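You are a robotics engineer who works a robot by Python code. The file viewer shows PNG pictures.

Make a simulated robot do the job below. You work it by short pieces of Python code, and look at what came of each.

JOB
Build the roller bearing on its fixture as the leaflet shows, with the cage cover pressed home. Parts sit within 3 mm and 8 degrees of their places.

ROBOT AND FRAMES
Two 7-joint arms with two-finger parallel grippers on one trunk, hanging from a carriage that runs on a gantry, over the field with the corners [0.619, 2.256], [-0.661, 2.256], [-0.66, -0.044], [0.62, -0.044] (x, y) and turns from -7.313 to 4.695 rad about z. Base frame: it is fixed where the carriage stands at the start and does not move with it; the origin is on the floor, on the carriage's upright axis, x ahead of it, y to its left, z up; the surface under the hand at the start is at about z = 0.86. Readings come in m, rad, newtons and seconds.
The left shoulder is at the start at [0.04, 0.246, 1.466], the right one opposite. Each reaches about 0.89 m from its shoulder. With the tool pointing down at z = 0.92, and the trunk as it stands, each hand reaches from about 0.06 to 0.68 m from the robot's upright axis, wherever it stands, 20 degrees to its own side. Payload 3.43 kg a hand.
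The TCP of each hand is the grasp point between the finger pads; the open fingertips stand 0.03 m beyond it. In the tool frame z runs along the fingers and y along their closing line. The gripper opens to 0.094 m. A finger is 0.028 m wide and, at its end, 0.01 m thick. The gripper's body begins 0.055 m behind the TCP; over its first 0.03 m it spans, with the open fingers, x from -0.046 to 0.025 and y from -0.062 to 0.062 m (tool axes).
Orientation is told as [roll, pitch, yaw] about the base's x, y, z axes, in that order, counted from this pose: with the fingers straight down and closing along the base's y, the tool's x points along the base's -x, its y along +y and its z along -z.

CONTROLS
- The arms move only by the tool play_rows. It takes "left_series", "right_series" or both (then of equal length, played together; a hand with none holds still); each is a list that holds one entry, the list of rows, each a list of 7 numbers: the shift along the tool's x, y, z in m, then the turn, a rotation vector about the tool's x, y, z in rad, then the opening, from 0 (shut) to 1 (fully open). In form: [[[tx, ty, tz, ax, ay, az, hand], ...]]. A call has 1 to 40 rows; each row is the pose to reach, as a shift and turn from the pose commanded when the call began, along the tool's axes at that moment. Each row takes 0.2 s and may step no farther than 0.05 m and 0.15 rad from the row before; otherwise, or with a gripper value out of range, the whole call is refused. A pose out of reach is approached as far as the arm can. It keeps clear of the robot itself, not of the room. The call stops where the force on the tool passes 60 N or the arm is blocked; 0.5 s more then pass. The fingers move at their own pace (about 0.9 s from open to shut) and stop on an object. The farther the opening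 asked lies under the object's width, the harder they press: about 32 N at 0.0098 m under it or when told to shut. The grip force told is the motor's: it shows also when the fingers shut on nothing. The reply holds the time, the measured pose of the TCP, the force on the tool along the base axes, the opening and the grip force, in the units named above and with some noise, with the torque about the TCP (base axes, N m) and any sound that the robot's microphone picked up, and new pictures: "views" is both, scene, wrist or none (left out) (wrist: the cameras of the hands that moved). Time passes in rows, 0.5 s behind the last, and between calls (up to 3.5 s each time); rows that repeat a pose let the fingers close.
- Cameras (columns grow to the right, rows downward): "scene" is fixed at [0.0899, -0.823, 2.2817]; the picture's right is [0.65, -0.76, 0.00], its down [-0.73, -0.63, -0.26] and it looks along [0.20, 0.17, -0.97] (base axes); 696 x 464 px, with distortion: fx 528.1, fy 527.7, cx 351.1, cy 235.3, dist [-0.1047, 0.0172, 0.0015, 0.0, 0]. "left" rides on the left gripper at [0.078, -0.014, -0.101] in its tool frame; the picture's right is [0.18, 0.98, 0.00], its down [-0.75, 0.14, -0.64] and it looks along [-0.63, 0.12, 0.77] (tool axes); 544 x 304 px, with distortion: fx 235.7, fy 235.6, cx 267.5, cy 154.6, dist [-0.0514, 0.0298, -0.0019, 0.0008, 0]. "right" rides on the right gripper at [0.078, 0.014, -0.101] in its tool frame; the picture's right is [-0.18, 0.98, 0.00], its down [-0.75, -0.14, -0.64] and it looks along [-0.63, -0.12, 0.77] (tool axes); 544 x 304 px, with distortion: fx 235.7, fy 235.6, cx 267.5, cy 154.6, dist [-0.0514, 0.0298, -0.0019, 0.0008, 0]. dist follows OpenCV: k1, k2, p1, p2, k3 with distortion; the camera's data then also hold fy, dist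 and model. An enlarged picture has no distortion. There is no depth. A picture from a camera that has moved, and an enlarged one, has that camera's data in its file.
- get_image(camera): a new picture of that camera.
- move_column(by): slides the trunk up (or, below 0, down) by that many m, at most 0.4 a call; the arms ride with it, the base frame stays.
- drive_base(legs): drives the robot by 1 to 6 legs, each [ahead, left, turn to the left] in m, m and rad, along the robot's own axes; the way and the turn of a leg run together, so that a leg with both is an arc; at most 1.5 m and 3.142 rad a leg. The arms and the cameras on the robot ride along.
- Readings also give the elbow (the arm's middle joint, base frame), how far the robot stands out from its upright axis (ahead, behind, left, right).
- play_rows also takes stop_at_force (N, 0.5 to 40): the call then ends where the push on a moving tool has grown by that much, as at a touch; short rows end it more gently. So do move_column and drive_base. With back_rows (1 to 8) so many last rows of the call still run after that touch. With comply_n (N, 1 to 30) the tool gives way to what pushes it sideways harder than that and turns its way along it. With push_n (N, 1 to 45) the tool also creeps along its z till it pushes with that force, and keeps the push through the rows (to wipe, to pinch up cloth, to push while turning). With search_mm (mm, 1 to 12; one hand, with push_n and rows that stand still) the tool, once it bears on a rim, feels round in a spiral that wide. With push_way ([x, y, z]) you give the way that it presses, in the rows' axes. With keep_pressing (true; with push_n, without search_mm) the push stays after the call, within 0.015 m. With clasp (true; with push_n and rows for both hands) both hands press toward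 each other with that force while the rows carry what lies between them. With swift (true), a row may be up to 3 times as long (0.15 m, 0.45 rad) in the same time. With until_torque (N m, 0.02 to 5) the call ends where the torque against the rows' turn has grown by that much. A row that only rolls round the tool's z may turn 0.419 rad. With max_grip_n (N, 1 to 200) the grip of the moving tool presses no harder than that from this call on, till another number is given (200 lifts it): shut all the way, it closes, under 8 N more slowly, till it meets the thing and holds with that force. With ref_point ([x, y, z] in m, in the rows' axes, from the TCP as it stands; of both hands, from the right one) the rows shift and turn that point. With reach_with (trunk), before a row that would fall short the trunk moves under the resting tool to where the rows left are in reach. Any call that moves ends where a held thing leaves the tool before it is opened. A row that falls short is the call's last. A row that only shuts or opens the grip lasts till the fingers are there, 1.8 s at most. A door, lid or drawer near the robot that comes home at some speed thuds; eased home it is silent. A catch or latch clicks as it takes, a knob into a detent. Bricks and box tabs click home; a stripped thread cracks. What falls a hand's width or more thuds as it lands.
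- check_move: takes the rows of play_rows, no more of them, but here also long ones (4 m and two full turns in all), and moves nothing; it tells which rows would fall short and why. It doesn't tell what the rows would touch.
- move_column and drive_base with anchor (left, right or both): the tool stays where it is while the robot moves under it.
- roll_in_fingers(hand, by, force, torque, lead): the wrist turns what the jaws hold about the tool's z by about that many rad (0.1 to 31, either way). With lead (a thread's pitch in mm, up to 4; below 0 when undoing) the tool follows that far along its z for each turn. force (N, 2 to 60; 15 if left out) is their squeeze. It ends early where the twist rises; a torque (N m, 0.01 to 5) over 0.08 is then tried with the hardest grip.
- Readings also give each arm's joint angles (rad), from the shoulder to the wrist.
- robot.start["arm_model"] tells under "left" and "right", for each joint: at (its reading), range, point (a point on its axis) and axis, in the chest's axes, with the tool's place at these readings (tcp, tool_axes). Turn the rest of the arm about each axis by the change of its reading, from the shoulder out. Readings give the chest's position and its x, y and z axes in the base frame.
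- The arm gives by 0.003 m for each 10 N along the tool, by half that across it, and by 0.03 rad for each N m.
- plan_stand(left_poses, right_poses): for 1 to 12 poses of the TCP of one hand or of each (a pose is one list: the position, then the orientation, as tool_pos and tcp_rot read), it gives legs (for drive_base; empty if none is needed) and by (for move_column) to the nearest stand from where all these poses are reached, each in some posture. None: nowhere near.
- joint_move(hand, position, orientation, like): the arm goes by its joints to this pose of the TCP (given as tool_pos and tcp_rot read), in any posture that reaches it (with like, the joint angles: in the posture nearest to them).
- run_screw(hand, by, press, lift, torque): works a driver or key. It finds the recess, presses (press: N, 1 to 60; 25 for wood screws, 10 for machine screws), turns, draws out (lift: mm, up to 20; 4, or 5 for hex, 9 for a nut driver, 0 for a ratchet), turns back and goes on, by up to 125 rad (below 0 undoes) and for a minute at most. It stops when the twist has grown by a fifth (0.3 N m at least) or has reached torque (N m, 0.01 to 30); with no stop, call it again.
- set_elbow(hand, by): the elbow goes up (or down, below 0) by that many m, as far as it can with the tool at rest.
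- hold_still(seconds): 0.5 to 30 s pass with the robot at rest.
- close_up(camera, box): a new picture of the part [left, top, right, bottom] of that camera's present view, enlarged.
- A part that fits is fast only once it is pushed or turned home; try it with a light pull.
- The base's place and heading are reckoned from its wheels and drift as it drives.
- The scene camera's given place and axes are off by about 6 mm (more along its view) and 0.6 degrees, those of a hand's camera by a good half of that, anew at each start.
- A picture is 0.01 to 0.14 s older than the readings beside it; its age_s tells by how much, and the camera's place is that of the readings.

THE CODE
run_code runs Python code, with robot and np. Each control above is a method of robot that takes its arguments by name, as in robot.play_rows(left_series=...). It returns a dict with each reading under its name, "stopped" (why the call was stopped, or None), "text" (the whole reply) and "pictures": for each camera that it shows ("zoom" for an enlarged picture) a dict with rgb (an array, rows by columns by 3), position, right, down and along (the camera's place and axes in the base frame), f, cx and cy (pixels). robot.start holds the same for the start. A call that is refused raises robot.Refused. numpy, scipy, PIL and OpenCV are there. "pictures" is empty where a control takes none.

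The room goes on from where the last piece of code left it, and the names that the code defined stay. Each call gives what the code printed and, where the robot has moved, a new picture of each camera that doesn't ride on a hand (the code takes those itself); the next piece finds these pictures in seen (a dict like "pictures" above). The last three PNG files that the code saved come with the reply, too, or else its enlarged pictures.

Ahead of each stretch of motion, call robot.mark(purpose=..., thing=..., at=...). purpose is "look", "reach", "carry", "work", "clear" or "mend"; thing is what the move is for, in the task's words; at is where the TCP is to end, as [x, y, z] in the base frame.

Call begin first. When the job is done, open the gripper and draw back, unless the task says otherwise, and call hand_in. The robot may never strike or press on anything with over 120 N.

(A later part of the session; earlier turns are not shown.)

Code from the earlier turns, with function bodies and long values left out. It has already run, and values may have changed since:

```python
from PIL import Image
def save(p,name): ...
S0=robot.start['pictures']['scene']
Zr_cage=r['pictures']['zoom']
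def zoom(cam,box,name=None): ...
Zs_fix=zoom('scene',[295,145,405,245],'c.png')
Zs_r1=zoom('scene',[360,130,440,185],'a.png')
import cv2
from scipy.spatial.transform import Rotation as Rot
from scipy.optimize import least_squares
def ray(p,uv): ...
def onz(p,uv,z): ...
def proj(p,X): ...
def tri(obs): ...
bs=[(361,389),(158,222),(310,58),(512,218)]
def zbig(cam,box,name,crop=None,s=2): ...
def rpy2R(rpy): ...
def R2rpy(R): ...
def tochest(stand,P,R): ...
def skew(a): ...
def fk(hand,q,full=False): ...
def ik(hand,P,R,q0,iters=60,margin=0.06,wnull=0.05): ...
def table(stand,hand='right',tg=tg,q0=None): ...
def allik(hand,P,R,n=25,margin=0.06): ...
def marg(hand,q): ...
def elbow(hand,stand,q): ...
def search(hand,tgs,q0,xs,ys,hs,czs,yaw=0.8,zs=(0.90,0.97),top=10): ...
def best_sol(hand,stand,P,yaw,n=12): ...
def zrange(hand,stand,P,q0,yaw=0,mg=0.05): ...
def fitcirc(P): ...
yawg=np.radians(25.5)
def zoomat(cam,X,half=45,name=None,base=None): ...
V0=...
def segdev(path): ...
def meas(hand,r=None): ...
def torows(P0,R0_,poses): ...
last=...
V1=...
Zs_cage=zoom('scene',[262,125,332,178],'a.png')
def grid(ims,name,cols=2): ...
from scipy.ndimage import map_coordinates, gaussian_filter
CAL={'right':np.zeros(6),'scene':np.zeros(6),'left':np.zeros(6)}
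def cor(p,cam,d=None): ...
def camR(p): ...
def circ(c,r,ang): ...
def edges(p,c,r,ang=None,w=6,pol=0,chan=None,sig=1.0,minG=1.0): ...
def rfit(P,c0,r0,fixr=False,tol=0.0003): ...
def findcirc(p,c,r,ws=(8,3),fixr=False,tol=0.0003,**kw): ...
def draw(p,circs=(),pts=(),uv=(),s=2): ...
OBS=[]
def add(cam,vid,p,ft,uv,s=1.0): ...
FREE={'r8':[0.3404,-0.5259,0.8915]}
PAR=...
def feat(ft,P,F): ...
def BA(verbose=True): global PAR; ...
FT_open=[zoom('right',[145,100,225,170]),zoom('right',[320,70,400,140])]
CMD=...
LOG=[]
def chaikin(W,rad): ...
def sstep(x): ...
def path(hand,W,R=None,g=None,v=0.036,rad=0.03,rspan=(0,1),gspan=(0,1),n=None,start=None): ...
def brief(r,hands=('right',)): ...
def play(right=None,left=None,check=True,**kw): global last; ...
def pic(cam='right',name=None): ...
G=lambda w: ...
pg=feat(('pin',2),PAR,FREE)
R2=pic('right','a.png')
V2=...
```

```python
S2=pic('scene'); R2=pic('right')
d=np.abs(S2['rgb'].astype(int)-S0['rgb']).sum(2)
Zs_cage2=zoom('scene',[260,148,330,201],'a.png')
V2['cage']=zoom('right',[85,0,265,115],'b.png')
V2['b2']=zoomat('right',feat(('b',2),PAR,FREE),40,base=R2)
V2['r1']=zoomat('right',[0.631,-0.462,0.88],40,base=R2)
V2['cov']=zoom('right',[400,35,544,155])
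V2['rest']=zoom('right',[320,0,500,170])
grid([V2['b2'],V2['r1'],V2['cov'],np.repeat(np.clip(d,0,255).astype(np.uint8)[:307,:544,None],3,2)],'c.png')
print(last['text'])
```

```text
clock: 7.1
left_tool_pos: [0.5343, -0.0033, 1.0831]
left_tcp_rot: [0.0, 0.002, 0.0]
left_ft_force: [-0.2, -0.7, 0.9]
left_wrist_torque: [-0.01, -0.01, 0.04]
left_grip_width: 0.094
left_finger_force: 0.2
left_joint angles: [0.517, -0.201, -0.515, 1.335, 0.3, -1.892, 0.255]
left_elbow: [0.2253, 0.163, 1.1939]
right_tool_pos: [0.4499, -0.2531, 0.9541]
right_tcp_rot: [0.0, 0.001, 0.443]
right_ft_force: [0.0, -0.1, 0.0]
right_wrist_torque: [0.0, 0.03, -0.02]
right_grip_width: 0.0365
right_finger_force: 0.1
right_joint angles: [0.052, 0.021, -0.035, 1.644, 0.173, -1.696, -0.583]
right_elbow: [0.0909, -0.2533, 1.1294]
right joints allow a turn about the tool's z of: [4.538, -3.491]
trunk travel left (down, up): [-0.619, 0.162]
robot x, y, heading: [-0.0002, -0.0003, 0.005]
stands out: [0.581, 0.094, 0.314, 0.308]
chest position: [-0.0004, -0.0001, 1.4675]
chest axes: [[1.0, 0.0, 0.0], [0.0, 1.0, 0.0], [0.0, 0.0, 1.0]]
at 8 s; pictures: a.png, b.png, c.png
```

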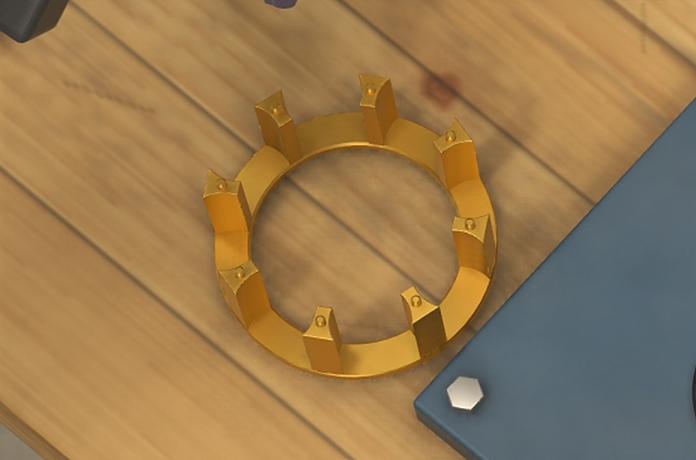

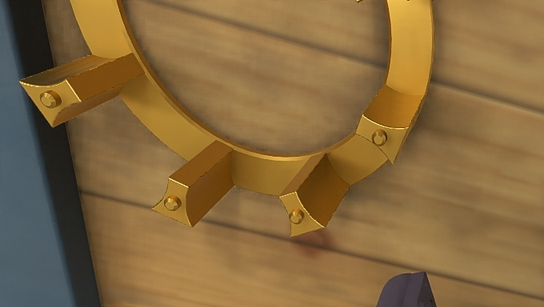

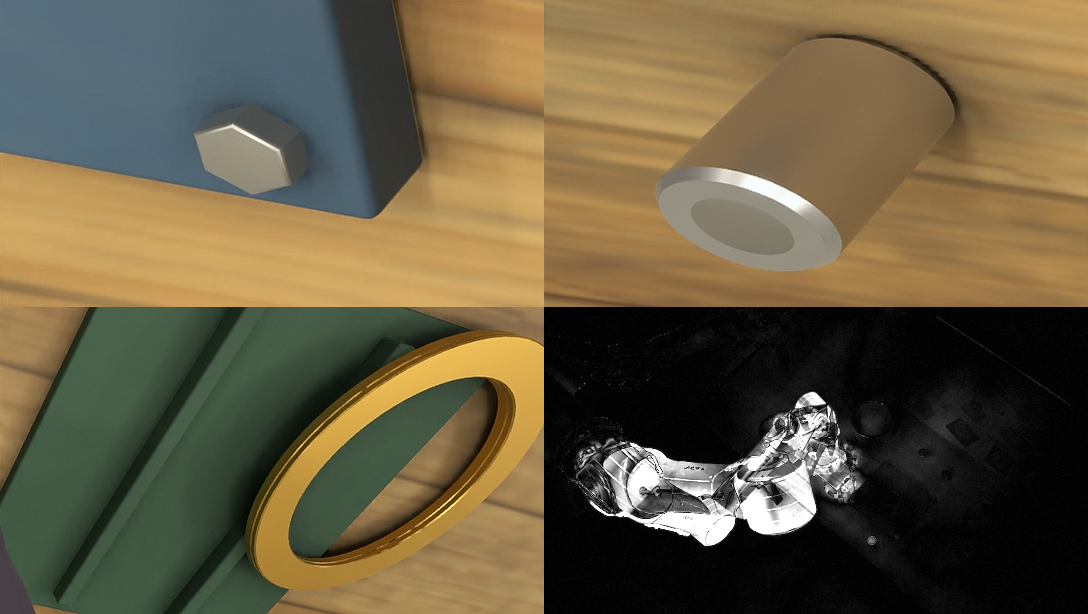

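```python
_feat=feat
def feat(ft,P,F):
    if ft[0].startswith('pin') and len(ft[0])>3:
        t=ft[0][3:]; a=P['cyaw'+t]+ft[1]*np.pi/4; return np.array([P['cx'+t]+P['cr']*np.cos(a),P['cy'+t]+P['cr']*np.sin(a),P.get('cz'+t,P['cz'])])
    return _feat(ft,P,F)
PAR.update(cx2=0.42,cy2=-0.335,cyaw2=0.53)
for k,uv in enumerate([(373,88),(276,109),(222,185),(239,272),(320,319),(416,299),(470,223),(451,136)]): add('scene','s',Zs_cage2,('pin2',k),uv)
for k,uv in zip([1,0,7,6],[(378,139),(295,217),(170,205),(48,101)]): add('right','v2',V2['cage'],('pin2',k),uv,1.2)
add('right','v2',V2['b2'],('b',2),(243,158),1.5)
FREE['r1']=[0.631,-0.462,0.89]; FREE['r2']=[0.6235,-0.553,0.89]
add('right','v2',V2['r1'],('pt','r1'),(197.5,227.5),1.5); add('right','v0',V0['r12'],('pt','r1'),(411,157.5)); add('right','v0',V0['r12'],('pt','r2'),(159,176))
add('scene','s',Zs_r1,('pt','r1'),(168,131)); add('scene','s',Zs_r1,('pt','r2'),(358,305))
BA()
P,R=meas('right'); print(R.T@(R2['position']-P),Rot.from_matrix(R.T@camR(R2)).as_rotvec())
grid(FT_open+[V2['ft']],'a.png')
```

```text
right [-0.0003  0.0003 -0.0002  0.0083 -0.0043  0.0055] [0.0013 0.0017 0.0024 0.002  0.0022 0.0023]
scene [-0.0016  0.0021  0.0026  0.0015  0.0002  0.006 ] [0.0041 0.0042 0.004  0.0029 0.0029 0.0026]
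{'fx': (0.4646, 0.0018), 'fy': (-0.4861, 0.0014), 'fyaw': (-0.0048, 0.0026), 'bx': (0.0717, 0.0002), 'by': (0.0819, 0.0002), 'bz': (0.882, 0.0028), 'pz': (0.8891, 0.0029), 'cx': (0.4687, 0.0018), 'cy': (-0.293, 0.0014), 'cyaw': (0.4378, 0.0037), 'cr': (0.0413, 0.0001), 'cz': (0.8999, 0.0027), 'cx2': (0.4131, 0.0016), 'cy2': (-0.3364, 0.0013), 'cyaw2': (0.5328, 0.0035)}
{'r8': array([ 0.3374, -0.5253,  0.8931]), 'r1': array([ 0.6288, -0.4637,  0.894 ]), 'r2': array([ 0.6212, -0.5544,  0.8934])}
cost 45.939206099383895 n 94
{'v0': array([ 0.    , -0.    ,  0.    ,  0.0002, -0.0002,  0.0004]), 'v1': array([-0.0002,  0.    , -0.0002,  0.    , -0.0005, -0.0002]), 'v2': array([ 0.0002,  0.    ,  0.0001, -0.    ,  0.0006, -0.0001])}
scene s ('pin2', 0) [-2.3022 -0.0837]
scene s ('pin2', 2) [ 0.1033 -1.6561]
[ 0.0794  0.0147 -0.1022] [-0.5048 -0.6131  1.6751]
at 8 s; pictures: a.png
```

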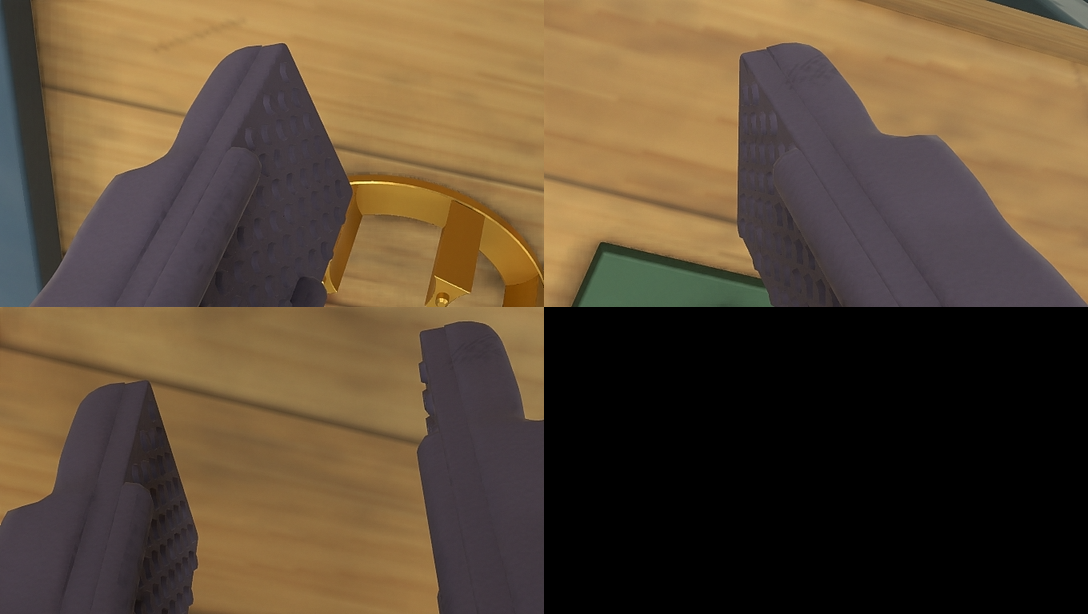

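```python
MOUNT_R=Rot.from_rotvec([-0.506,-0.610,1.6753]).as_matrix(); MOUNT_T=np.array([0.0782,0.0145,-0.1027])
def intool(p,cam='right'):
    o=dict(p); o.pop('_R',None); o['position']=MOUNT_T.copy(); o['right'],o['down'],o['along']=MOUNT_R.T
    return cor(o,cam)
fo=[(FT_open[0],(286,43),1,-1,0.094),(FT_open[0],(352,186),-1,-1,0.094),(FT_open[1],(198,52),1,1,0.094),(FT_open[1],(194,235),-1,1,0.094),(V2['ft'],(148,73),1,-1,0.0365),(V2['ft'],(198,230),-1,-1,0.0365),(V2['ft'],(420,24),1,1,0.0365)]
for zt in (0.028,0.03,0.032):
    print(zt,[onz(intool(p),uv,zt)[:2] for p,uv,*_ in fo])
```

```text
0.028 [array([ 0.0174, -0.0485]), array([-0.0087, -0.0484]), array([0.0174, 0.0469]), array([-0.0114,  0.0467]), array([ 0.0174, -0.0199]), array([-0.0099, -0.0199]), array([0.0173, 0.0181])]
0.03 [array([ 0.0164, -0.0494]), array([-0.01  , -0.0494]), array([0.0165, 0.0474]), array([-0.0128,  0.0472]), array([ 0.0164, -0.0205]), array([-0.0112, -0.0205]), array([0.0164, 0.0182])]
0.032 [array([ 0.0155, -0.0504]), array([-0.0113, -0.0503]), array([0.0155, 0.0479]), array([-0.0142,  0.0477]), array([ 0.0155, -0.021 ]), array([-0.0125, -0.021 ]), array([0.0155, 0.0182])]
at 8 s; pictures: none, as the robot has not moved
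```

```python
PAR.update(hw=0.014,fe=0.001,zt=0.03)
PRI={'hw':(0.0138,0.0005),'zt':(0.0295,0.001)}
_feat2=feat
def feat(ft,P,F):
    if ft[0]=='tip':
        sx,sy,gap=ft[1]; return np.array([sx*P['hw'],sy*(gap/2+P['fe']),P['zt']])
    return _feat2(ft,P,F)
def toolpic(p):
    o=dict(p); o.pop('_R',None); o['position']=MOUNT_T.copy(); o['right'],o['down'],o['along']=MOUNT_R.T; return o
for p,uv,sx,sy,gap in fo: add('right','tool',toolpic(p),('tip',(sx,sy,gap)),uv,3 if sx>0 else 8)
def BA(verbose=True):
    global PAR
    pk=list(PAR); fk_=list(FREE); vs=sorted({o[1] for o in OBS if o[0]!='scene'})
    x0=np.r_[CAL['right'],CAL['scene'],[PAR[k] for k in pk],np.array([FREE[k] for k in fk_]).ravel(),np.zeros(6*len(vs))]
    n1=12+len(pk); n2=n1+3*len(fk_)
    def res(x):
        P=dict(zip(pk,x[12:n1])); F=dict(zip(fk_,x[n1:n2].reshape(-1,3))); V=dict(zip(vs,x[n2:].reshape(-1,6)))
        out=[]; cache={}
        for cam,vid,p,ft,uv,s in OBS:
            if id(p) not in cache: cache[id(p)]=cor(p,cam,x[:6]+V[vid] if cam=='right' else x[6:12])
            out.append((proj(cache[id(p)],feat(ft,P,F))-uv)/s)
        return np.r_[np.concatenate(out),[(P[k]-m)/s for k,(m,s) in PRI.items()],x[:6]/[.002,.002,.003,.005,.005,.005],x[6:12]/[.005,.005,.008,.008,.008,.008],(x[n2:].reshape(-1,6)/[.0003,.0003,.0003,.001,.001,.001]).ravel()]
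    s=least_squares(res,x0,x_scale=1e-3); x=s.x; sd=np.sqrt(np.diag(np.linalg.pinv(s.jac.T@s.jac)))
    CAL['right']=x[:6]; CAL['scene']=x[6:12]; PAR=dict(zip(pk,x[12:n1])); FREE.update(zip(fk_,x[n1:n2].reshape(-1,3)))
    print('right',x[:6],sd[:6]); print('scene',x[6:12],sd[6:12]); print({k:(round(float(v),4),round(float(e),4)) for k,v,e in zip(pk,x[12:n1],sd[12:n1])}); print(FREE)
    print('cost',2*s.cost,'n',2*len(OBS)); print(dict(zip(vs,x[n2:].reshape(-1,6))))
    if verbose:
        for o,e in zip(OBS,s.fun[:2*len(OBS)].reshape(-1,2)):
            if np.abs(e).max()>1.5: print(o[0],o[1],o[3],e)
BA()
print(onz(cor(V2['cage'],'right'),[(378,139),(295,217),(170,205),(48,101)],PAR['cz']),[feat(('pin2',k),PAR,FREE) for k in (1,0,7,6,2)])
```

```text
right [ 0.0007  0.0021  0.0017  0.0091 -0.0011  0.0047] [0.0005 0.0008 0.0016 0.0021 0.0023 0.0022]
scene [-0.0009  0.0015  0.0015  0.0029  0.0003  0.0041] [0.0041 0.0042 0.0039 0.0029 0.0028 0.0026]
{'fx': (0.4677, 0.0012), 'fy': (-0.4843, 0.0007), 'fyaw': (-0.0025, 0.0025), 'bx': (0.0719, 0.0002), 'by': (0.082, 0.0002), 'bz': (0.8806, 0.002), 'pz': (0.8877, 0.0021), 'cx': (0.4714, 0.0011), 'cy': (-0.2908, 0.0006), 'cyaw': (0.4396, 0.0037), 'cr': (0.0414, 0.0001), 'cz': (0.8988, 0.0019), 'cx2': (0.4157, 0.001), 'cy2': (-0.3345, 0.0005), 'cyaw2': (0.5348, 0.0035), 'hw': (0.0139, 0.0003), 'fe': (0.0011, 0.0004), 'zt': (0.0297, 0.0009)}
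{'r8': array([ 0.3402, -0.5239,  0.8919]), 'r1': array([ 0.6323, -0.4615,  0.8924]), 'r2': array([ 0.6249, -0.5525,  0.8917])}
cost 43.63552997509457 n 108
{'tool': array([ 0.    ,  0.0001,  0.    , -0.0001,  0.    , -0.    ]), 'v0': array([ 0.0001, -0.0001,  0.    ,  0.0005, -0.0002,  0.0006]), 'v1': array([-0.0003,  0.    , -0.0002,  0.0002, -0.001 , -0.0002]), 'v2': array([ 0.0002,  0.0001,  0.0002, -0.0002,  0.0011, -0.0002])}
scene s ('pin2', 0) [-2.3426  0.0012]
scene s ('pin2', 2) [ 0.0182 -1.5962]
[[ 0.4259 -0.2947  0.8988]
 [ 0.451  -0.3137  0.8988]
 [ 0.4559 -0.3454  0.8988]
 [ 0.4368 -0.3707  0.8988]] [array([ 0.426 , -0.2944,  0.8988]), array([ 0.4513, -0.3134,  0.8988]), array([ 0.4558, -0.3447,  0.8988]), array([ 0.4368, -0.3701,  0.8988]), array([ 0.3946, -0.2989,  0.8988])]
at 8 s; pictures: none, as the robot has not moved
```

```python
pg=feat(('pin2',2),PAR,FREE)
robot.mark(purpose='reach',thing='cage',at=[float(pg[0]),float(pg[1]),0.906])
play(right=path('right',[[pg[0],pg[1],0.955],[pg[0],pg[1],0.938]],R=rpy2R([0,0,PAR['cyaw2']]),g=G(0.032),rad=0.03,v=0.025))
R3=pic('right'); c3=cor(R3,'right')
Image.fromarray(draw(c3,pts=[feat(('pin2',k),PAR,FREE) for k in range(8)]+[feat(('b',k),PAR,FREE) for k in range(4)])).save('a.png')
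V3=dict(cage=zoomat('right',[PAR['cx2'],PAR['cy2'],0.895],130,'b.png',R3),rd=last)
P,R=meas('right'); print(R.T@(R3['position']-P),Rot.from_matrix(R.T@camR(R3)).as_rotvec(),CMD['right'][0])
```

```text
right pos [0.3946, -0.2997, 0.9371] rot [0.0, 0.0, 0.538] F [-0.2, 0.3, 0.7] T [0.01, 0.0, 0.01] w 0.0335 gf 0.0 q [-0.1  -0.    0.12  1.77  0.1  -1.66 -0.76]
  t 9.0 stopped None chest [-0.0005, -0.0001, 1.4675] {"right joints allow a turn about the tool's z of": [4.712, -3.316]}
[ 0.078   0.0153 -0.1028] [-0.5065 -0.6075  1.6761] [ 0.3946 -0.2989  0.938 ]
at 9 s; pictures: scene, a.png, b.png
```

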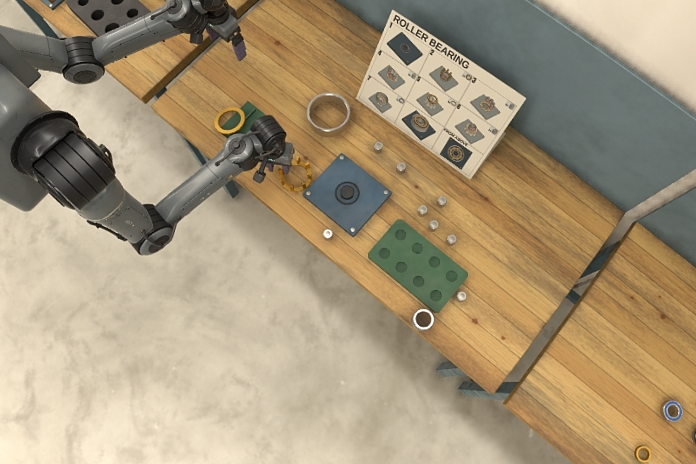

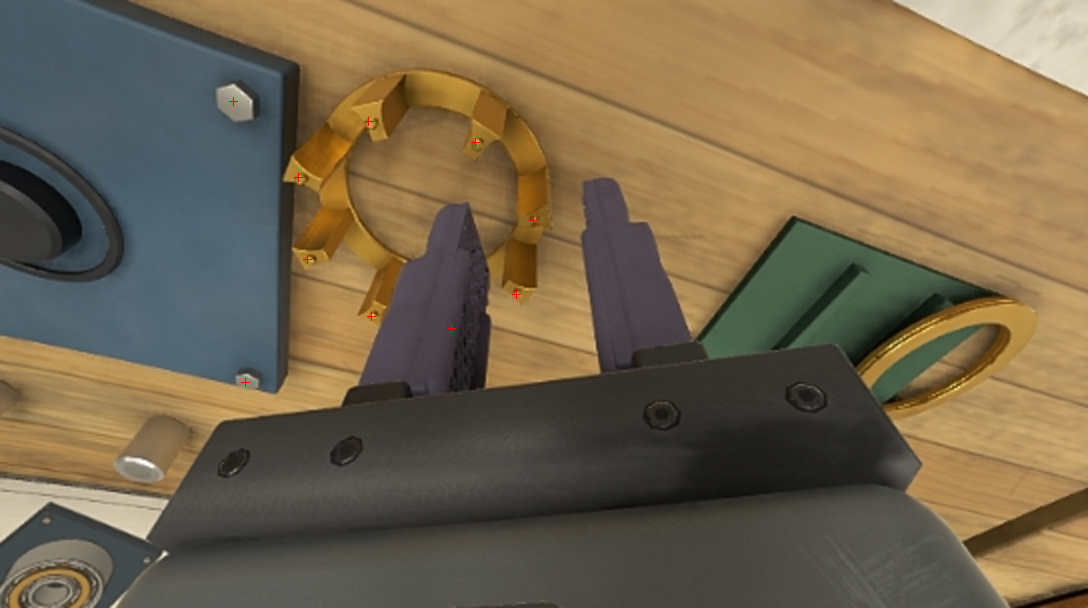

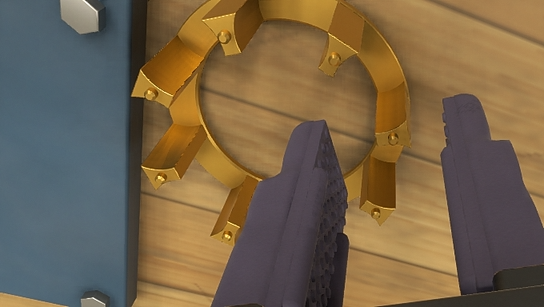

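```python
V3['b1']=zoomat('right',feat(('b',1),PAR,FREE),40,base=R3); V3['b2']=zoomat('right',feat(('b',2),PAR,FREE),40,base=R3); V3['r1']=zoomat('right',FREE['r1'],40,base=R3)
V3['fix']=zoom('right',[0,55,120,150]); V3['leaf']=zoom('right',[0,245,100,304])
robot.mark(purpose='reach',thing='cage',at=[float(pg[0]),float(pg[1]),0.906])
ps=path('right',[[pg[0],pg[1],0.906]],g=G(0.028),v=0.012)
ps+= [(ps[-1][0],ps[-1][1],0.0)]*3
play(right=ps)
R4=pic('right')
V4=dict(cage=zoom('right',[90,50,330,200],'b.png'),rd=last)
grid([V3['b1'],V3['b2'],V3['r1'],V3['fix'],V3['leaf'],R4],'a.png')
```

```text
right pos [0.3954, -0.3001, 0.9057] rot [0.0, 0.002, 0.539] F [0.5, -0.1, 0.3] T [0.02, 0.11, 0.01] w 0.0107 gf 32.3 q [-0.09 -0.01  0.13  1.67  0.09 -1.57 -0.76]
  t 11.0 stopped None chest [-0.0004, -0.0001, 1.4675] {"right joints allow a turn about the tool's z of": [4.887, -3.491]}
at 11 s; pictures: scene, b.png, a.png
```

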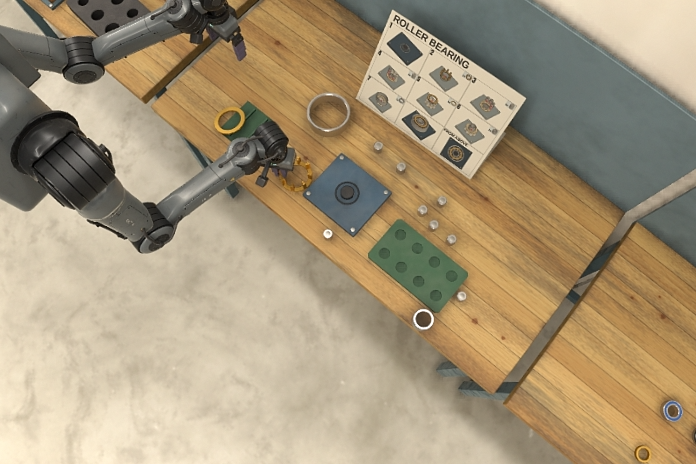

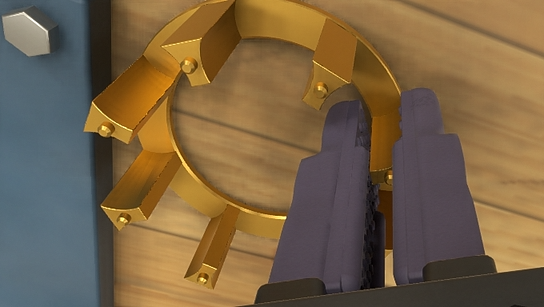

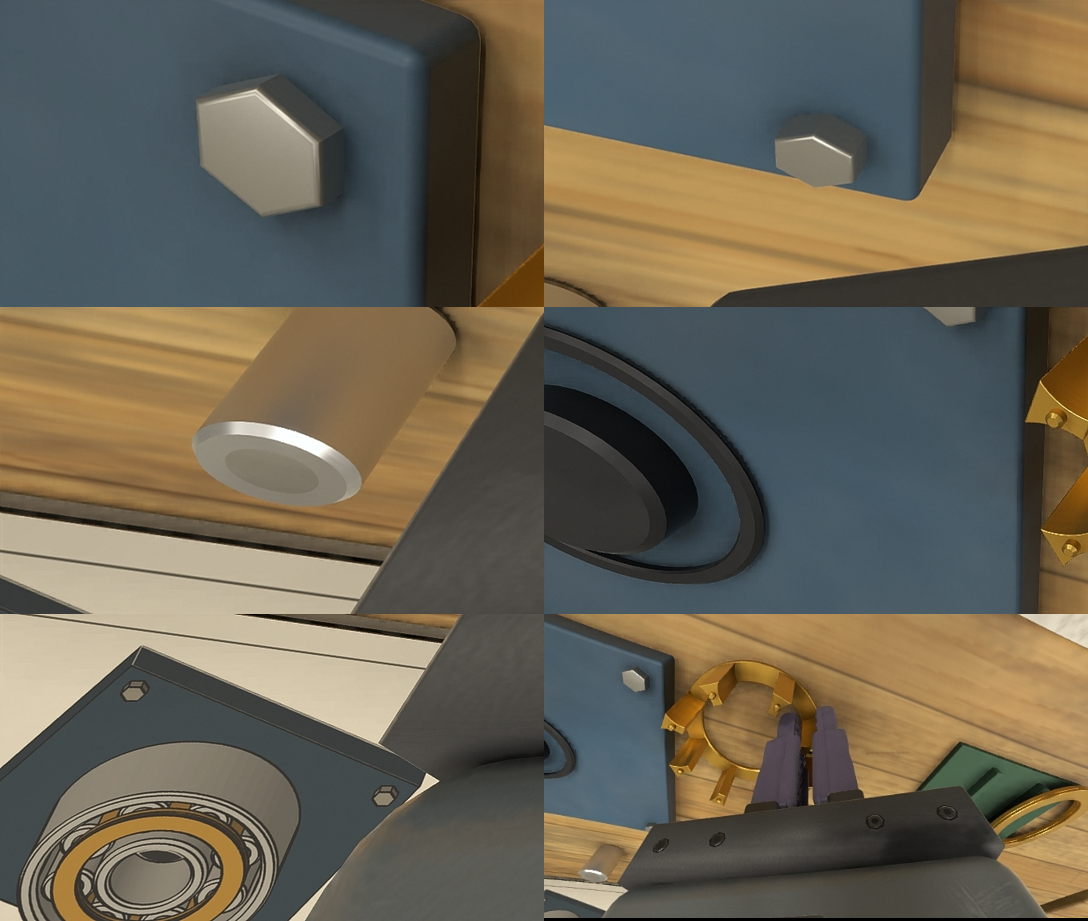

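```python
for k,uv in zip([2,1,3,4,5,6,7],[(393,138.5),(375,214),(333,60),(222,37),(149,95),(159,180),(227,236)]): add('right','v3',V3['cage'],('pin2',k),uv,1.0)
add('right','v3',V3['b1'],('b',1),(259,152),1.5); add('right','v3',V3['b2'],('b',2),(270,162),1.5); add('right','v3',V3['r1'],('pt','r1'),(271.5,164.5),1.5)
BA()
pins4=[(389,177),(320,91),(186,68),(103,131),(122,221),(202,280)]
fc=fitcirc(onz(cor(V4['cage'],'right'),pins4,PAR['cz'])); print(fc)
def hpose(p):
    R=camR(p)@MOUNT_R.T; return np.array(p['position'])-R@MOUNT_T,R
Ph,Rh=hpose(R4); print(Ph,R2rpy(Rh))
cy=np.radians(np.mean((fc[2]-45*np.arange(2,8)+180)%360-180)); dyaw=np.radians(22.5)+PAR['fyaw']-cy; print(np.degrees(cy))
off=Rot.from_euler('z',dyaw).apply(np.r_[Ph[:2]-fc[0],0])
T=np.array([PAR['fx'],PAR['fy'],0])+off; print(T)
yc=PAR['cyaw2']+dyaw
robot.mark(purpose='carry',thing='cage',at=[float(T[0]),float(T[1]),0.921])
P=CMD['right'][0]
play(right=path('right',[[P[0],P[1],0.956],[T[0],T[1],0.956],[T[0],T[1],0.932]],R=rpy2R([0,0,yc]),rad=0.022,v=0.025,rspan=(0.15,0.85)))
R5=pic('right','a.png')
V5=dict(cage=zoom('right',[90,50,330,200],'b.png'),ring=zoom('right',[135,40,285,150],'c.png'),rd=last)
```

```text
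right [ 0.0008  0.0018  0.0009  0.0065 -0.0012  0.0034] [0.0005 0.0008 0.0016 0.0018 0.0021 0.0021]
scene [-0.0014  0.0009  0.0012  0.0029  0.0007  0.0024] [0.004  0.0041 0.0037 0.0028 0.0027 0.0025]
{'fx': (0.4678, 0.0011), 'fy': (-0.484, 0.0007), 'fyaw': (-0.0006, 0.0024), 'bx': (0.0719, 0.0002), 'by': (0.082, 0.0002), 'bz': (0.8816, 0.0018), 'pz': (0.8887, 0.0019), 'cx': (0.4712, 0.001), 'cy': (-0.2906, 0.0006), 'cyaw': (0.4413, 0.0036), 'cr': (0.0413, 0.0001), 'cz': (0.8995, 0.0017), 'cx2': (0.4156, 0.0009), 'cy2': (-0.3342, 0.0005), 'cyaw2': (0.5377, 0.003), 'hw': (0.014, 0.0003), 'fe': (0.0012, 0.0004), 'zt': (0.0297, 0.0009)}
{'r8': array([ 0.3404, -0.5238,  0.8926]), 'r1': array([ 0.6325, -0.461 ,  0.8932]), 'r2': array([ 0.625, -0.552,  0.893])}
cost 60.74017844009662 n 128
{'tool': array([-0.    ,  0.0001,  0.0001, -0.0002, -0.    ,  0.    ]), 'v0': array([ 0.0002, -0.0001,  0.0001,  0.0009,  0.0004,  0.0004]), 'v1': array([-0.0003,  0.    , -0.0002,  0.0002, -0.0008, -0.0004]), 'v2': array([ 0.0002,  0.0002,  0.0004, -0.0002,  0.002 , -0.0003]), 'v3': array([-0.0001, -0.0002, -0.0003, -0.0005, -0.0016,  0.0005])}
scene s ('pin2', 0) [-2.5545  0.044 ]
scene s ('pin2', 2) [ 0.0513 -1.5065]
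(array([ 0.4174, -0.3355]), np.float64(0.04151738292790942), array([ 121.7153,  165.64  , -148.6683, -103.8134,  -59.0492,  -14.0157]), array([-0.    ,  0.0002, -0.0004,  0.0002,  0.0001, -0.0001]))
[ 0.3958 -0.3001  0.9061] [0.001  0.0022 0.5376]
31.13477207912318
[ 0.4518 -0.4458  0.    ]
right pos [0.4524, -0.4452, 0.9297] rot [0.0, -0.001, 0.389] F [0.4, 0.7, -2.0] T [0.12, 0.01, 0.01] w 0.0107 gf 31.7 q [ 0.18  0.08  0.43  1.41  0.06 -1.6  -0.88]
  t 14.1 stopped None chest [-0.0005, 0.0, 1.4675] {"right joints allow a turn about the tool's z of": [5.236, -4.014]}
at 14 s; pictures: scene, a.png, b.png, c.png
```

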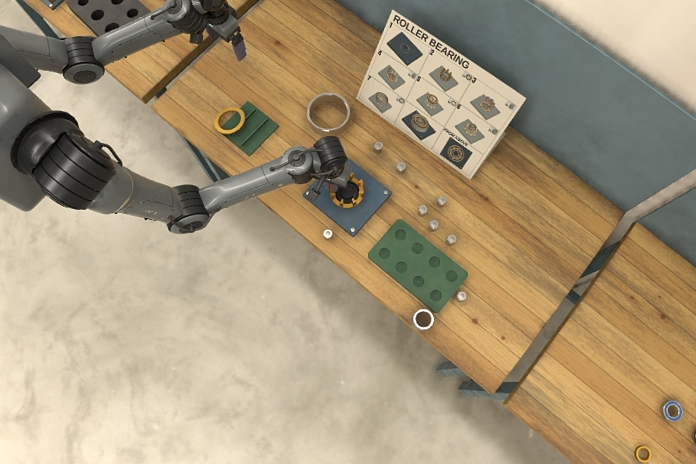

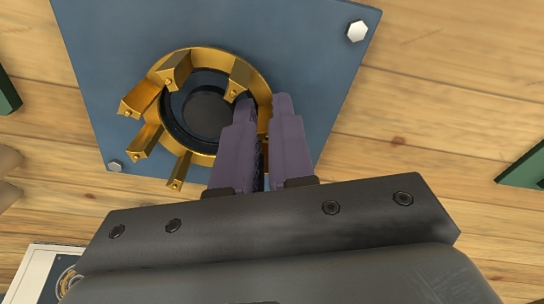

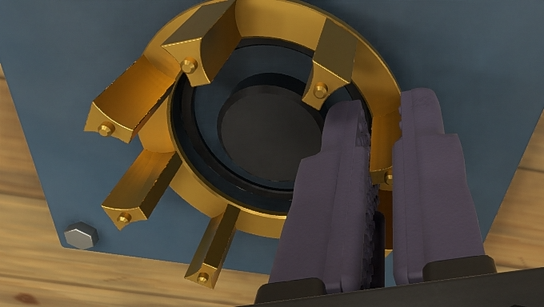

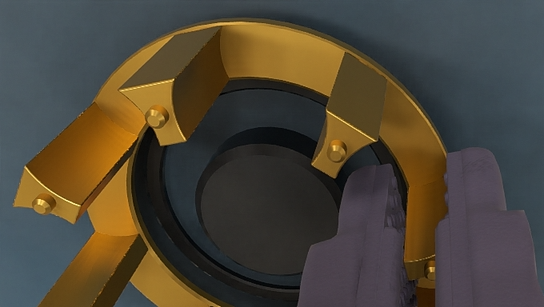

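```python
V5['b1']=zoomat('right',feat(('b',1),PAR,FREE),40,base=R5); V5['b3']=zoomat('right',feat(('b',3),PAR,FREE),40,base=R5)
Ph5,Rh5=hpose(R5); print(Ph5,R2rpy(Rh5),CMD['right'][0])
zc=PAR['cz']+Ph5[2]-Ph[2]
fc5=fitcirc(onz(cor(V5['cage'],'right'),pins4,zc)); print(fc5)
br_=dict(V5['ring']); br_['rgb']=(255*(V5['ring']['rgb']/255.)**0.55).astype(np.uint8)
FX=np.array([PAR['fx'],PAR['fy']])
Image.fromarray(draw(cor(br_,'right'),circs=[((*FX,PAR['pz']),0.016),((*FX,0.877),0.0175),((*FX,0.880),0.034),((*fc5[0],zc-0.0365),0.036)])).save('a.png')
grid([draw(cor(V5[k],'right'),pts=[feat(('b',i),PAR,FREE)],s=1) for k,i in (('b1',1),('b3',3))],'b.png')
```

```text
[ 0.452  -0.4457  0.9304] [0.0002 0.0005 0.3877] [ 0.4518 -0.4458  0.932 ]
(array([ 0.4682, -0.4838]), np.float64(0.04157084082540593), array([ 113.2056,  157.0918, -157.3194, -112.477 ,  -67.6583,  -22.6264]), array([-0.    ,  0.0002, -0.0003,  0.0002,  0.0001, -0.0001]))
at 14 s; pictures: a.png, b.png
```

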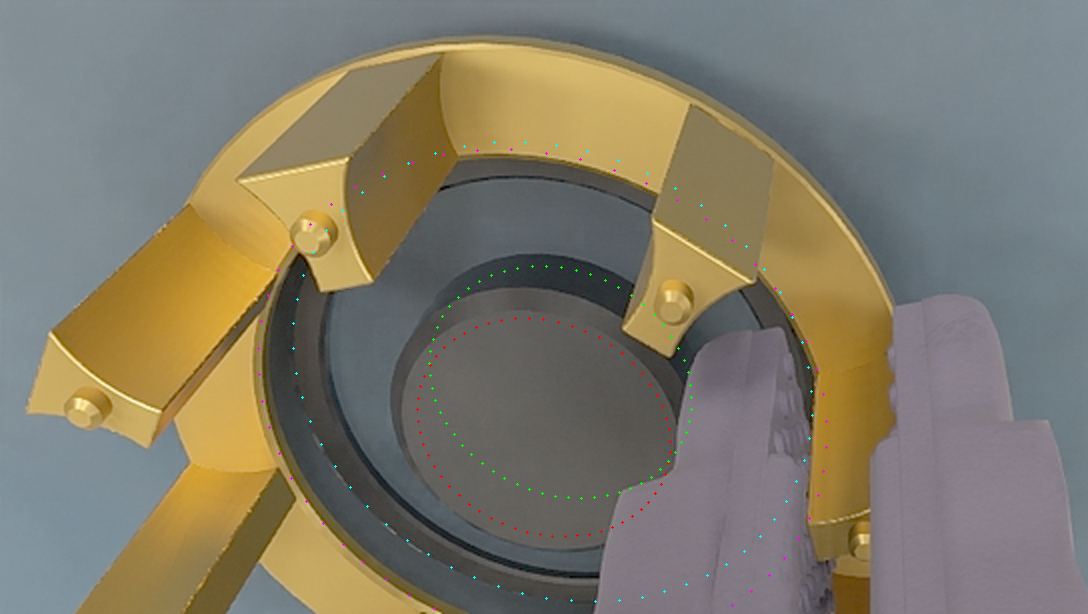

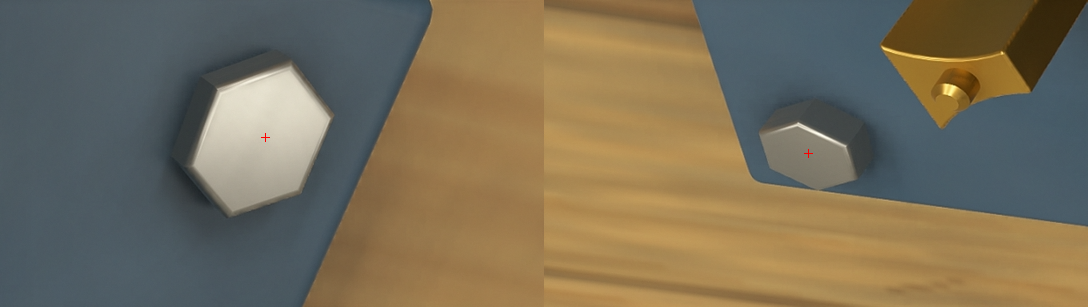

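```python
P=CMD['right'][0]+[-0.0005,-0.0003,0]
robot.mark(purpose='carry',thing='cage',at=[float(P[0]),float(P[1]),0.921])
r=play(right=path('right',[[P[0],P[1],0.9195]],v=0.003),stop_at_force=5)
R6=pic('right'); print(hpose(R6)[0],R2rpy(hpose(R6)[1]))
V6=dict(cage=zoom('right',[90,50,330,200],'b.png'),rd=last)
```

```text
right pos [0.4521, -0.4467, 0.9228] rot [-0.002, -0.001, 0.389] F [0.6, -0.2, -2.4] T [0.05, 0.04, 0.05] w 0.0107 gf 32.2 q [ 0.18  0.08  0.44  1.39  0.06 -1.58 -0.88]
  t 15.9 stopped stopped in row 6 (right hand): the force on the tool changed by as much as was asked; the commanded pose now lies on the row's line, as far along as the tool got chest [-0.0004, -0.0001, 1.4675] {"right joints allow a turn about the tool's z of": [6.283, -4.014], 'stopped in row 6 (right hand)': "the force on the tool changed by as much as was asked; the commanded pose now lies on the row's line, as far along as the tool got"}
[ 0.4507 -0.445   0.922 ] [-0.0021 -0.      0.387 ]
at 16 s; pictures: scene, b.png
```

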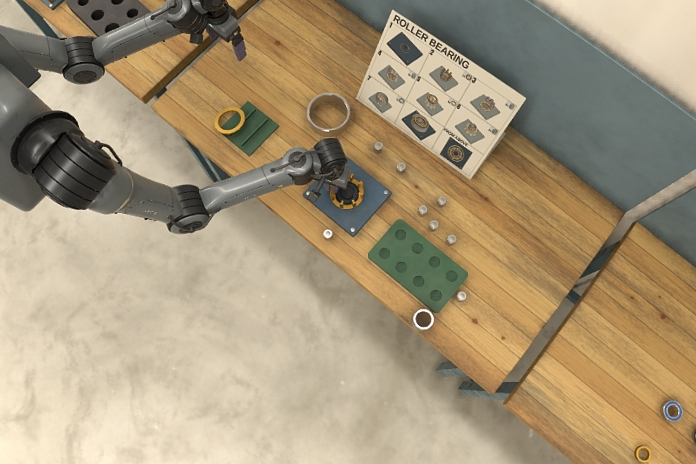

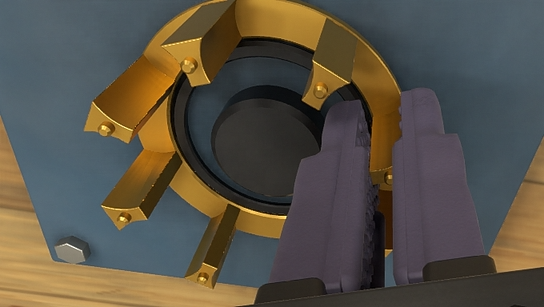

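```python
def play(right=None,left=None,check=True,**kw):
    global last
    a={}
    for h,ps in (('right',right),('left',left)):
        if ps: a[h+'_series']=[torows(CMD[h][0],CMD[h][1],ps)]
    if check:
        c=robot.check_move(**a)
        if 'would fall short' in c['text']: print('CHECK:',c['text']); raise RuntimeError('short')
    r=robot.play_rows(**a,**kw); last=r; LOG.append(r)
    for h,ps in (('right',right),('left',left)):
        if ps:
            if 'push_n' in kw or 'comply_n' in kw: CMD[h]=(*meas(h),ps[-1][2])
            elif r['stopped']:
                m=meas(h)[0]; C=np.array([CMD[h][0]]+[p[0] for p in ps]); t=np.linspace(0,len(ps),40*len(ps)+1)
                D=np.array([np.interp(t,np.arange(len(C)),C[:,k]) for k in range(3)]).T; i=np.linalg.norm(D-m,axis=1).argmin(); j=max(0,int(np.ceil(t[i]))-1)
                CMD[h]=(D[i],ps[j][1],ps[j][2])
            else: CMD[h]=ps[-1]
    brief(r,[h for h,ps in (('right',right),('left',left)) if ps]); return r
def brief(r,hands=('right',)):
    for h in hands:
        print(h,'pos',r[h+'_tool_pos'],'rot',r[h+'_tcp_rot'],'F',r[h+'_ft_force'],'T',r[h+'_wrist_torque'],'w',r[h+'_grip_width'],'gf',r[h+'_finger_force'],'q',np.round(r[h+'_joint angles'],2))
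    std=('stopped','text','clock','pictures','trunk travel left (down, up)','robot x, y, heading','stands out','chest position','chest axes')
    print('  t',r['clock'],'stopped',r['stopped'],'chest',r['chest position'],{k:v for k,v in r.items() if k not in std and not k.startswith(('left_','right_','stopped')) and 'joints allow' not in k})
    for l in r['text'].split('\n'):
        if l.split(':')[0] not in r: print('  >>',l)
CMD['right']=(np.array([P[0],P[1],0.9225]),rpy2R([0,0,yc]),0.0)
def hold(hand,g,n=1): return [(CMD[hand][0],CMD[hand][1],g)]*n
robot.mark(purpose='clear',thing='cage',at=[float(P[0]),float(P[1]),0.957])
ps=hold('right',G(0.024),1); ps+=path('right',[[P[0],P[1],0.957]],v=0.02,start=ps[-1])
play(right=ps)
R7=pic('right'); V7=dict(cage=zoomat('right',[PAR['fx'],PAR['fy'],0.91],105,'a.png',R7),b1=zoomat('right',feat(('b',1),PAR,FREE),40,base=R7),b3=zoomat('right',feat(('b',3),PAR,FREE),40,base=R7),rd=last)
t=FREE['r8']
robot.mark(purpose='reach',thing='roller',at=[float(t[0]),float(t[1]),0.906])
play(right=path('right',[[P[0],P[1],0.968],[t[0],t[1],0.968],[t[0],t[1],0.938]],R=rpy2R([0,0,0]),g=G(0.044),rad=0.03,v=0.03,rspan=(0.1,0.9)))
R8=pic('right','b.png'); print(hpose(R8)[0],CMD['right'][0])
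V8=dict(r=zoomat('right',t,45,'c.png',R8),rd=last)
```

```text
right pos [0.4513, -0.4463, 0.9574] rot [-0.004, -0.002, 0.387] F [0.3, -0.8, 0.5] T [0.02, -0.01, 0.03] w 0.0238 gf 0.0 q [ 0.17  0.09  0.43  1.49  0.05 -1.68 -0.88]
  t 17.1 stopped None chest [-0.0004, -0.0001, 1.4675] {}
right pos [0.3398, -0.5243, 0.9379] rot [0.004, -0.003, 0.0] F [0.6, 0.2, -0.9] T [0.01, 0.0, 0.0] w 0.0438 gf 0.1 q [ 0.03  0.04  0.72  1.6   0.13 -1.66 -0.85]
  t 19.0 stopped None chest [-0.0004, -0.0001, 1.4675] {}
[ 0.3405 -0.5245  0.9372] [ 0.3404 -0.5238  0.938 ]
at 19 s; pictures: scene, a.png, b.png, c.png
```

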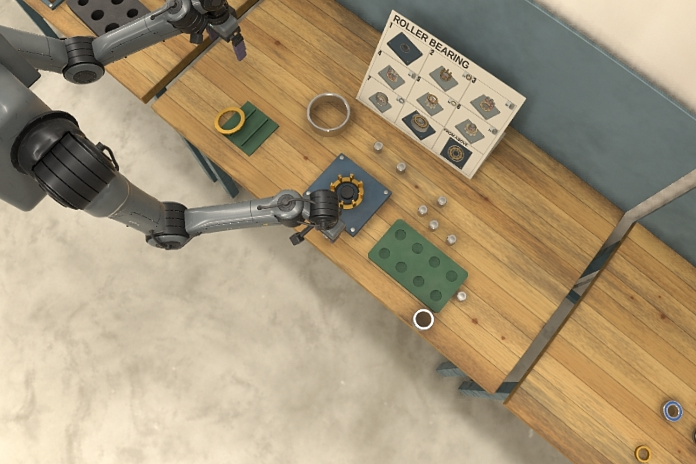

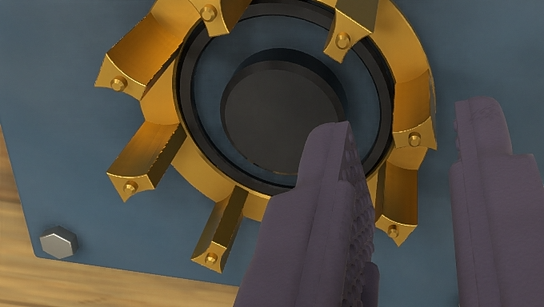

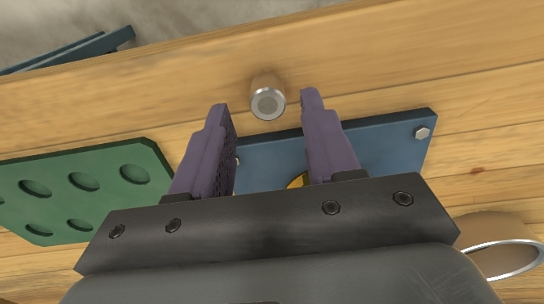

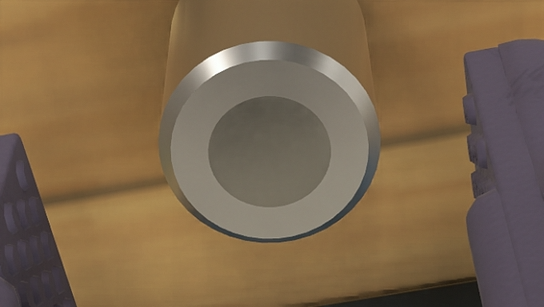

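```python
def ortho(p,c,half,res=0.0002):
    n=int(round(half/res)); g=np.arange(-n,n+1)*res; X,Y=np.meshgrid(g,g,indexing='ij')
    u=proj(p,np.c_[c[0]+X.ravel(),c[1]+Y.ravel(),np.full(X.size,c[2])]).reshape(*X.shape,2).astype(np.float32)
    return cv2.remap(p['rgb'],u[...,0],u[...,1],cv2.INTER_LINEAR,borderMode=cv2.BORDER_REPLICATE),g
def hough(p,c,radii,search=0.008,res=0.0002,cap=3.0):
    im,g=ortho(p,c,max(radii)+search+0.001,res); a=gaussian_filter(im.astype(np.float32).mean(2),1.0)
    gx,gy=np.gradient(a); m=np.hypot(gx,gy)+1e-6; w=np.minimum(m,cap)/cap
    c2=((gx*gx-gy*gy)/m**2*w).astype(np.float32); s2=(2*gx*gy/m**2*w).astype(np.float32)
    n=int(max(radii)/res)+4; k=np.arange(-n,n+1)*res; X,Y=np.meshgrid(k,k,indexing='ij'); Rr=np.hypot(X,Y); A=np.arctan2(Y,X)
    K=sum(np.exp(-((Rr-r)/res)**2/2)/r for r in radii); K/=K.sum()
    S=cv2.matchTemplate(c2,(K*np.cos(2*A)).astype(np.float32),cv2.TM_CCORR)+cv2.matchTemplate(s2,(K*np.sin(2*A)).astype(np.float32),cv2.TM_CCORR)
    i,j=np.unravel_index(S.argmax(),S.shape); return np.array([c[0]+g[i+n],c[1]+g[j+n],c[2]]),float(S.max())
p=cor(V8['r'],'right'); c0=onz(p,(269.5,153),0.893)
for r0 in (0.0063,0.0103):
    c,r_,E,n=findcirc(p,c0,r0,ws=(7,3),minG=0.5,tol=0.00015); print(c,r_,len(E),n)
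pins7=[(393,231),(415,140),(341,43),(207,14),(117,86),(129,189),(211,260)]
print(fitcirc(onz(cor(V7['cage'],'right'),pins7,PAR['cz']+0.016)))
im,g=ortho(cor(V7['cage'],'right'),[PAR['fx'],PAR['fy'],PAR['cz']+0.016-0.003],0.05,0.0001)
Image.fromarray(im).save('a.png')
Zs_c3=zoom('scene',[312,166,382,216],'b.png')
```

```text
[ 0.341  -0.5238  0.893 ] 0.00707575881534038 72 72
[ 0.3422 -0.5232  0.893 ] 0.012130348390776875 14 26
(array([ 0.4689, -0.4845]), np.float64(0.041499449837935555), array([  67.8613,  112.1727,  157.0669, -157.8591, -112.374 ,  -67.7466,  -22.5858]), array([-0.0001,  0.0004, -0.0003,  0.    ,  0.    ,  0.0001, -0.0001]))
at 19 s; pictures: a.png, b.png
```

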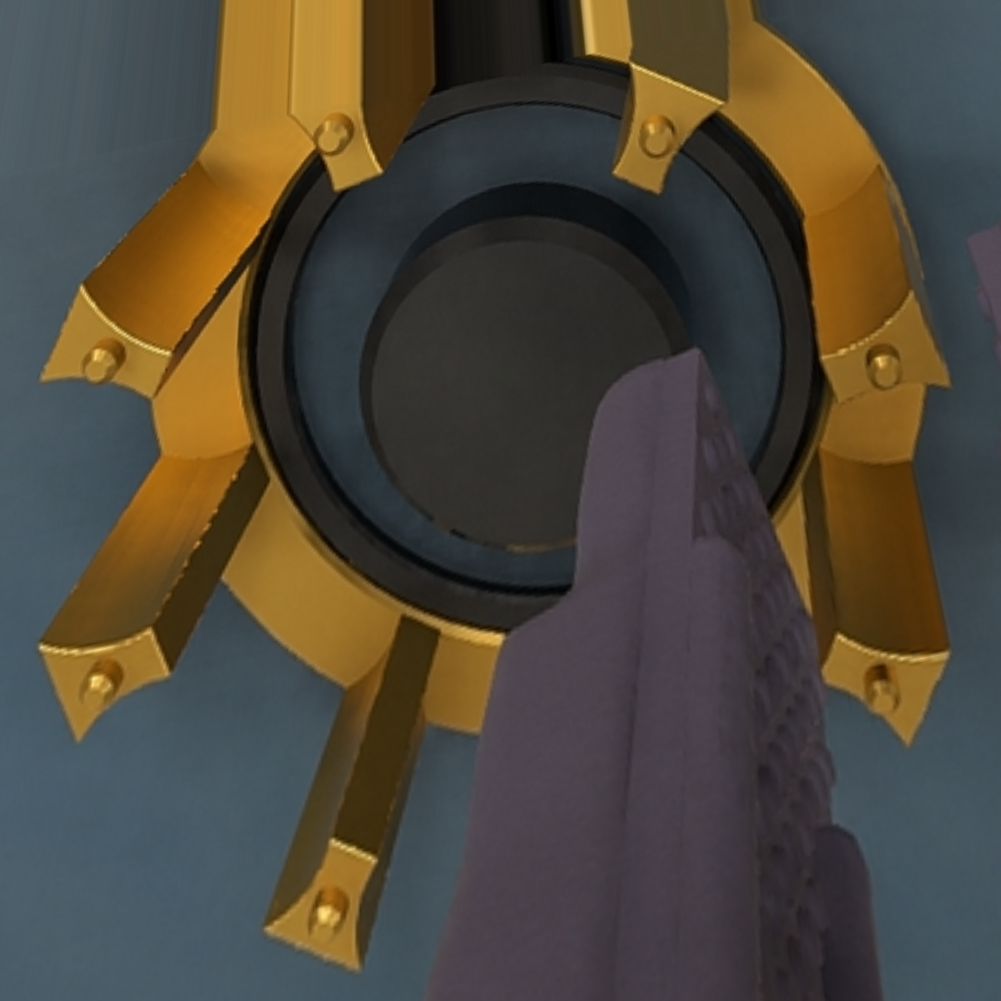

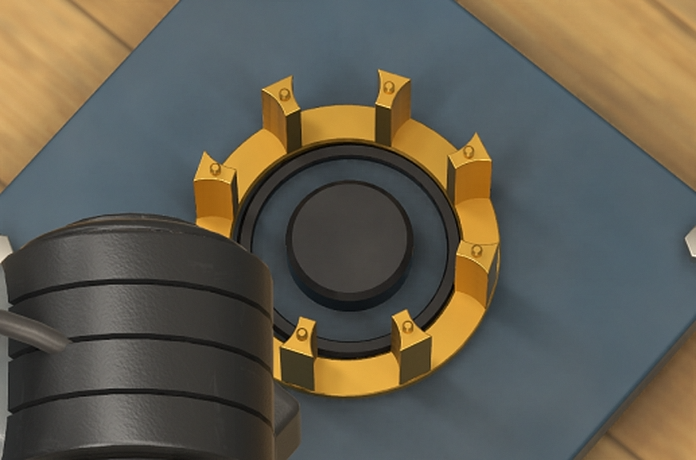

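```python
RP=0.0415; RK=0.0137
def cage_model():
    pts=[];nrm=[]
    for k in range(8):
        a=k*np.pi/4; c=RP*np.array([np.cos(a),np.sin(a)])
        for t in np.linspace(0,2*np.pi,160,endpoint=False):
            n=np.array([np.cos(t),np.sin(t)]); x=c+RK*n
            if 0.0358<np.linalg.norm(x)<0.0472: pts.append(x); nrm.append(n)
        for rr,hw in ((0.0355,0.06),(0.0473,0.105)):
            for t in a+np.pi/8+np.arange(-hw,hw,0.00054/rr):
                n=np.array([np.cos(t),np.sin(t)]); pts.append(rr*n); nrm.append(n)
    return np.array(pts),np.array(nrm)
CM,CN=cage_model()
def orient(im,cap=4.0,sig=1.0):
    a=gaussian_filter(im.astype(np.float32)[...,0],sig); gx,gy=np.gradient(a); m=np.hypot(gx,gy)+1e-6; w=np.minimum(m,cap)/cap
    return gaussian_filter((gx*gx-gy*gy)/m**2*w,0.8).astype(np.float32),gaussian_filter(2*gx*gy/m**2*w,0.8).astype(np.float32)
def findcage(p,c,yaw=0.0,search=0.005,dyaw=0.05,res=0.0002,cap=12):
    im,g=ortho(p,c,0.049+search,res); c2,s2=orient(im,cap); n=int(0.0485/res); best=(-9,)
    for y in yaw+np.arange(-dyaw,dyaw+1e-6,0.004):
        Rz=np.array([[np.cos(y),-np.sin(y)],[np.sin(y),np.cos(y)]]); ij=np.round(CM@Rz.T/res).astype(int)+n; A=np.arctan2(CN[:,1],CN[:,0])+y
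        K1=np.zeros((2*n+1,2*n+1),np.float32);K2=K1.copy(); K1[ij[:,0],ij[:,1]]=np.cos(2*A); K2[ij[:,0],ij[:,1]]=np.sin(2*A)
        S=(cv2.matchTemplate(c2,K1,cv2.TM_CCORR)+cv2.matchTemplate(s2,K2,cv2.TM_CCORR))/len(CM)
        i,j=np.unravel_index(S.argmax(),S.shape)
        if S.max()>best[0]: best=(float(S.max()),np.array([c[0]+g[i+n],c[1]+g[j+n],c[2]]),float(y))
    return best
for zz in (0.911,0.912,0.9125,0.913,0.914):
    print(findcage(cor(V7['cage'],'right'),[PAR['fx'],PAR['fy'],zz]),findcage(cor(Zs_c3,'scene'),[PAR['fx'],PAR['fy'],zz]))
print(hough(cor(V8['r'],'right'),[0.34,-0.524,0.893],[0.00708,0.0114]))
robot.mark(purpose='reach',thing='roller',at=[0.3409,-0.5234,0.906])
ps=path('right',[[0.3409,-0.5234,0.906]],g=G(0.040),v=0.014); ps+=[(ps[-1][0],ps[-1][1],G(0.012))]*2
play(right=ps)
R9=pic('right'); Ph,Rh=hpose(R9); z9=zoomat('right',[0.341,-0.524,0.893],45,'a.png',R9)
h=hough(cor(z9,'right'),[0.341,-0.524,0.893],[0.00708,0.0114]); print(h,Ph,Rh.T@(h[0]-Ph))
```

```text
(0.4549074172973633, array([ 0.4704, -0.4848,  0.911 ]), -0.005999999999999964) (0.6219223737716675, array([ 0.4674, -0.483 ,  0.911 ]), -0.005999999999999964)
(0.5485003590583801, array([ 0.4696, -0.4846,  0.912 ]), -0.005999999999999964) (0.6232473850250244, array([ 0.467 , -0.4832,  0.912 ]), -0.005999999999999964)
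(0.5802707076072693, array([ 0.4694, -0.4846,  0.9125]), -0.005999999999999964) (0.6086169481277466, array([ 0.4668, -0.4832,  0.9125]), -0.005999999999999964)
(0.5833418369293213, array([ 0.469 , -0.4844,  0.913 ]), -0.005999999999999964) (0.6073926091194153, array([ 0.4668, -0.4834,  0.913 ]), -0.005999999999999964)
(0.5251860618591309, array([ 0.4684, -0.4844,  0.914 ]), -0.005999999999999964) (0.5953443646430969, array([ 0.4664, -0.4836,  0.914 ]), -0.005999999999999964)
(array([ 0.3412, -0.5238,  0.893 ]), 0.895463228225708)
right pos [0.3416, -0.5237, 0.9045] rot [0.006, -0.001, 0.002] F [-0.2, -0.6, 1.5] T [0.01, -0.01, -0.04] w 0.025 gf 32.1 q [ 0.04  0.03  0.72  1.51  0.13 -1.56 -0.86]
  t 20.8 stopped None chest [-0.0004, -0.0001, 1.4675] {}
(array([ 0.3418, -0.522 ,  0.893 ]), 0.813037633895874) [ 0.3414 -0.5221  0.9051] [-0.0004 -0.      0.0121]
at 21 s; pictures: scene, a.png
```

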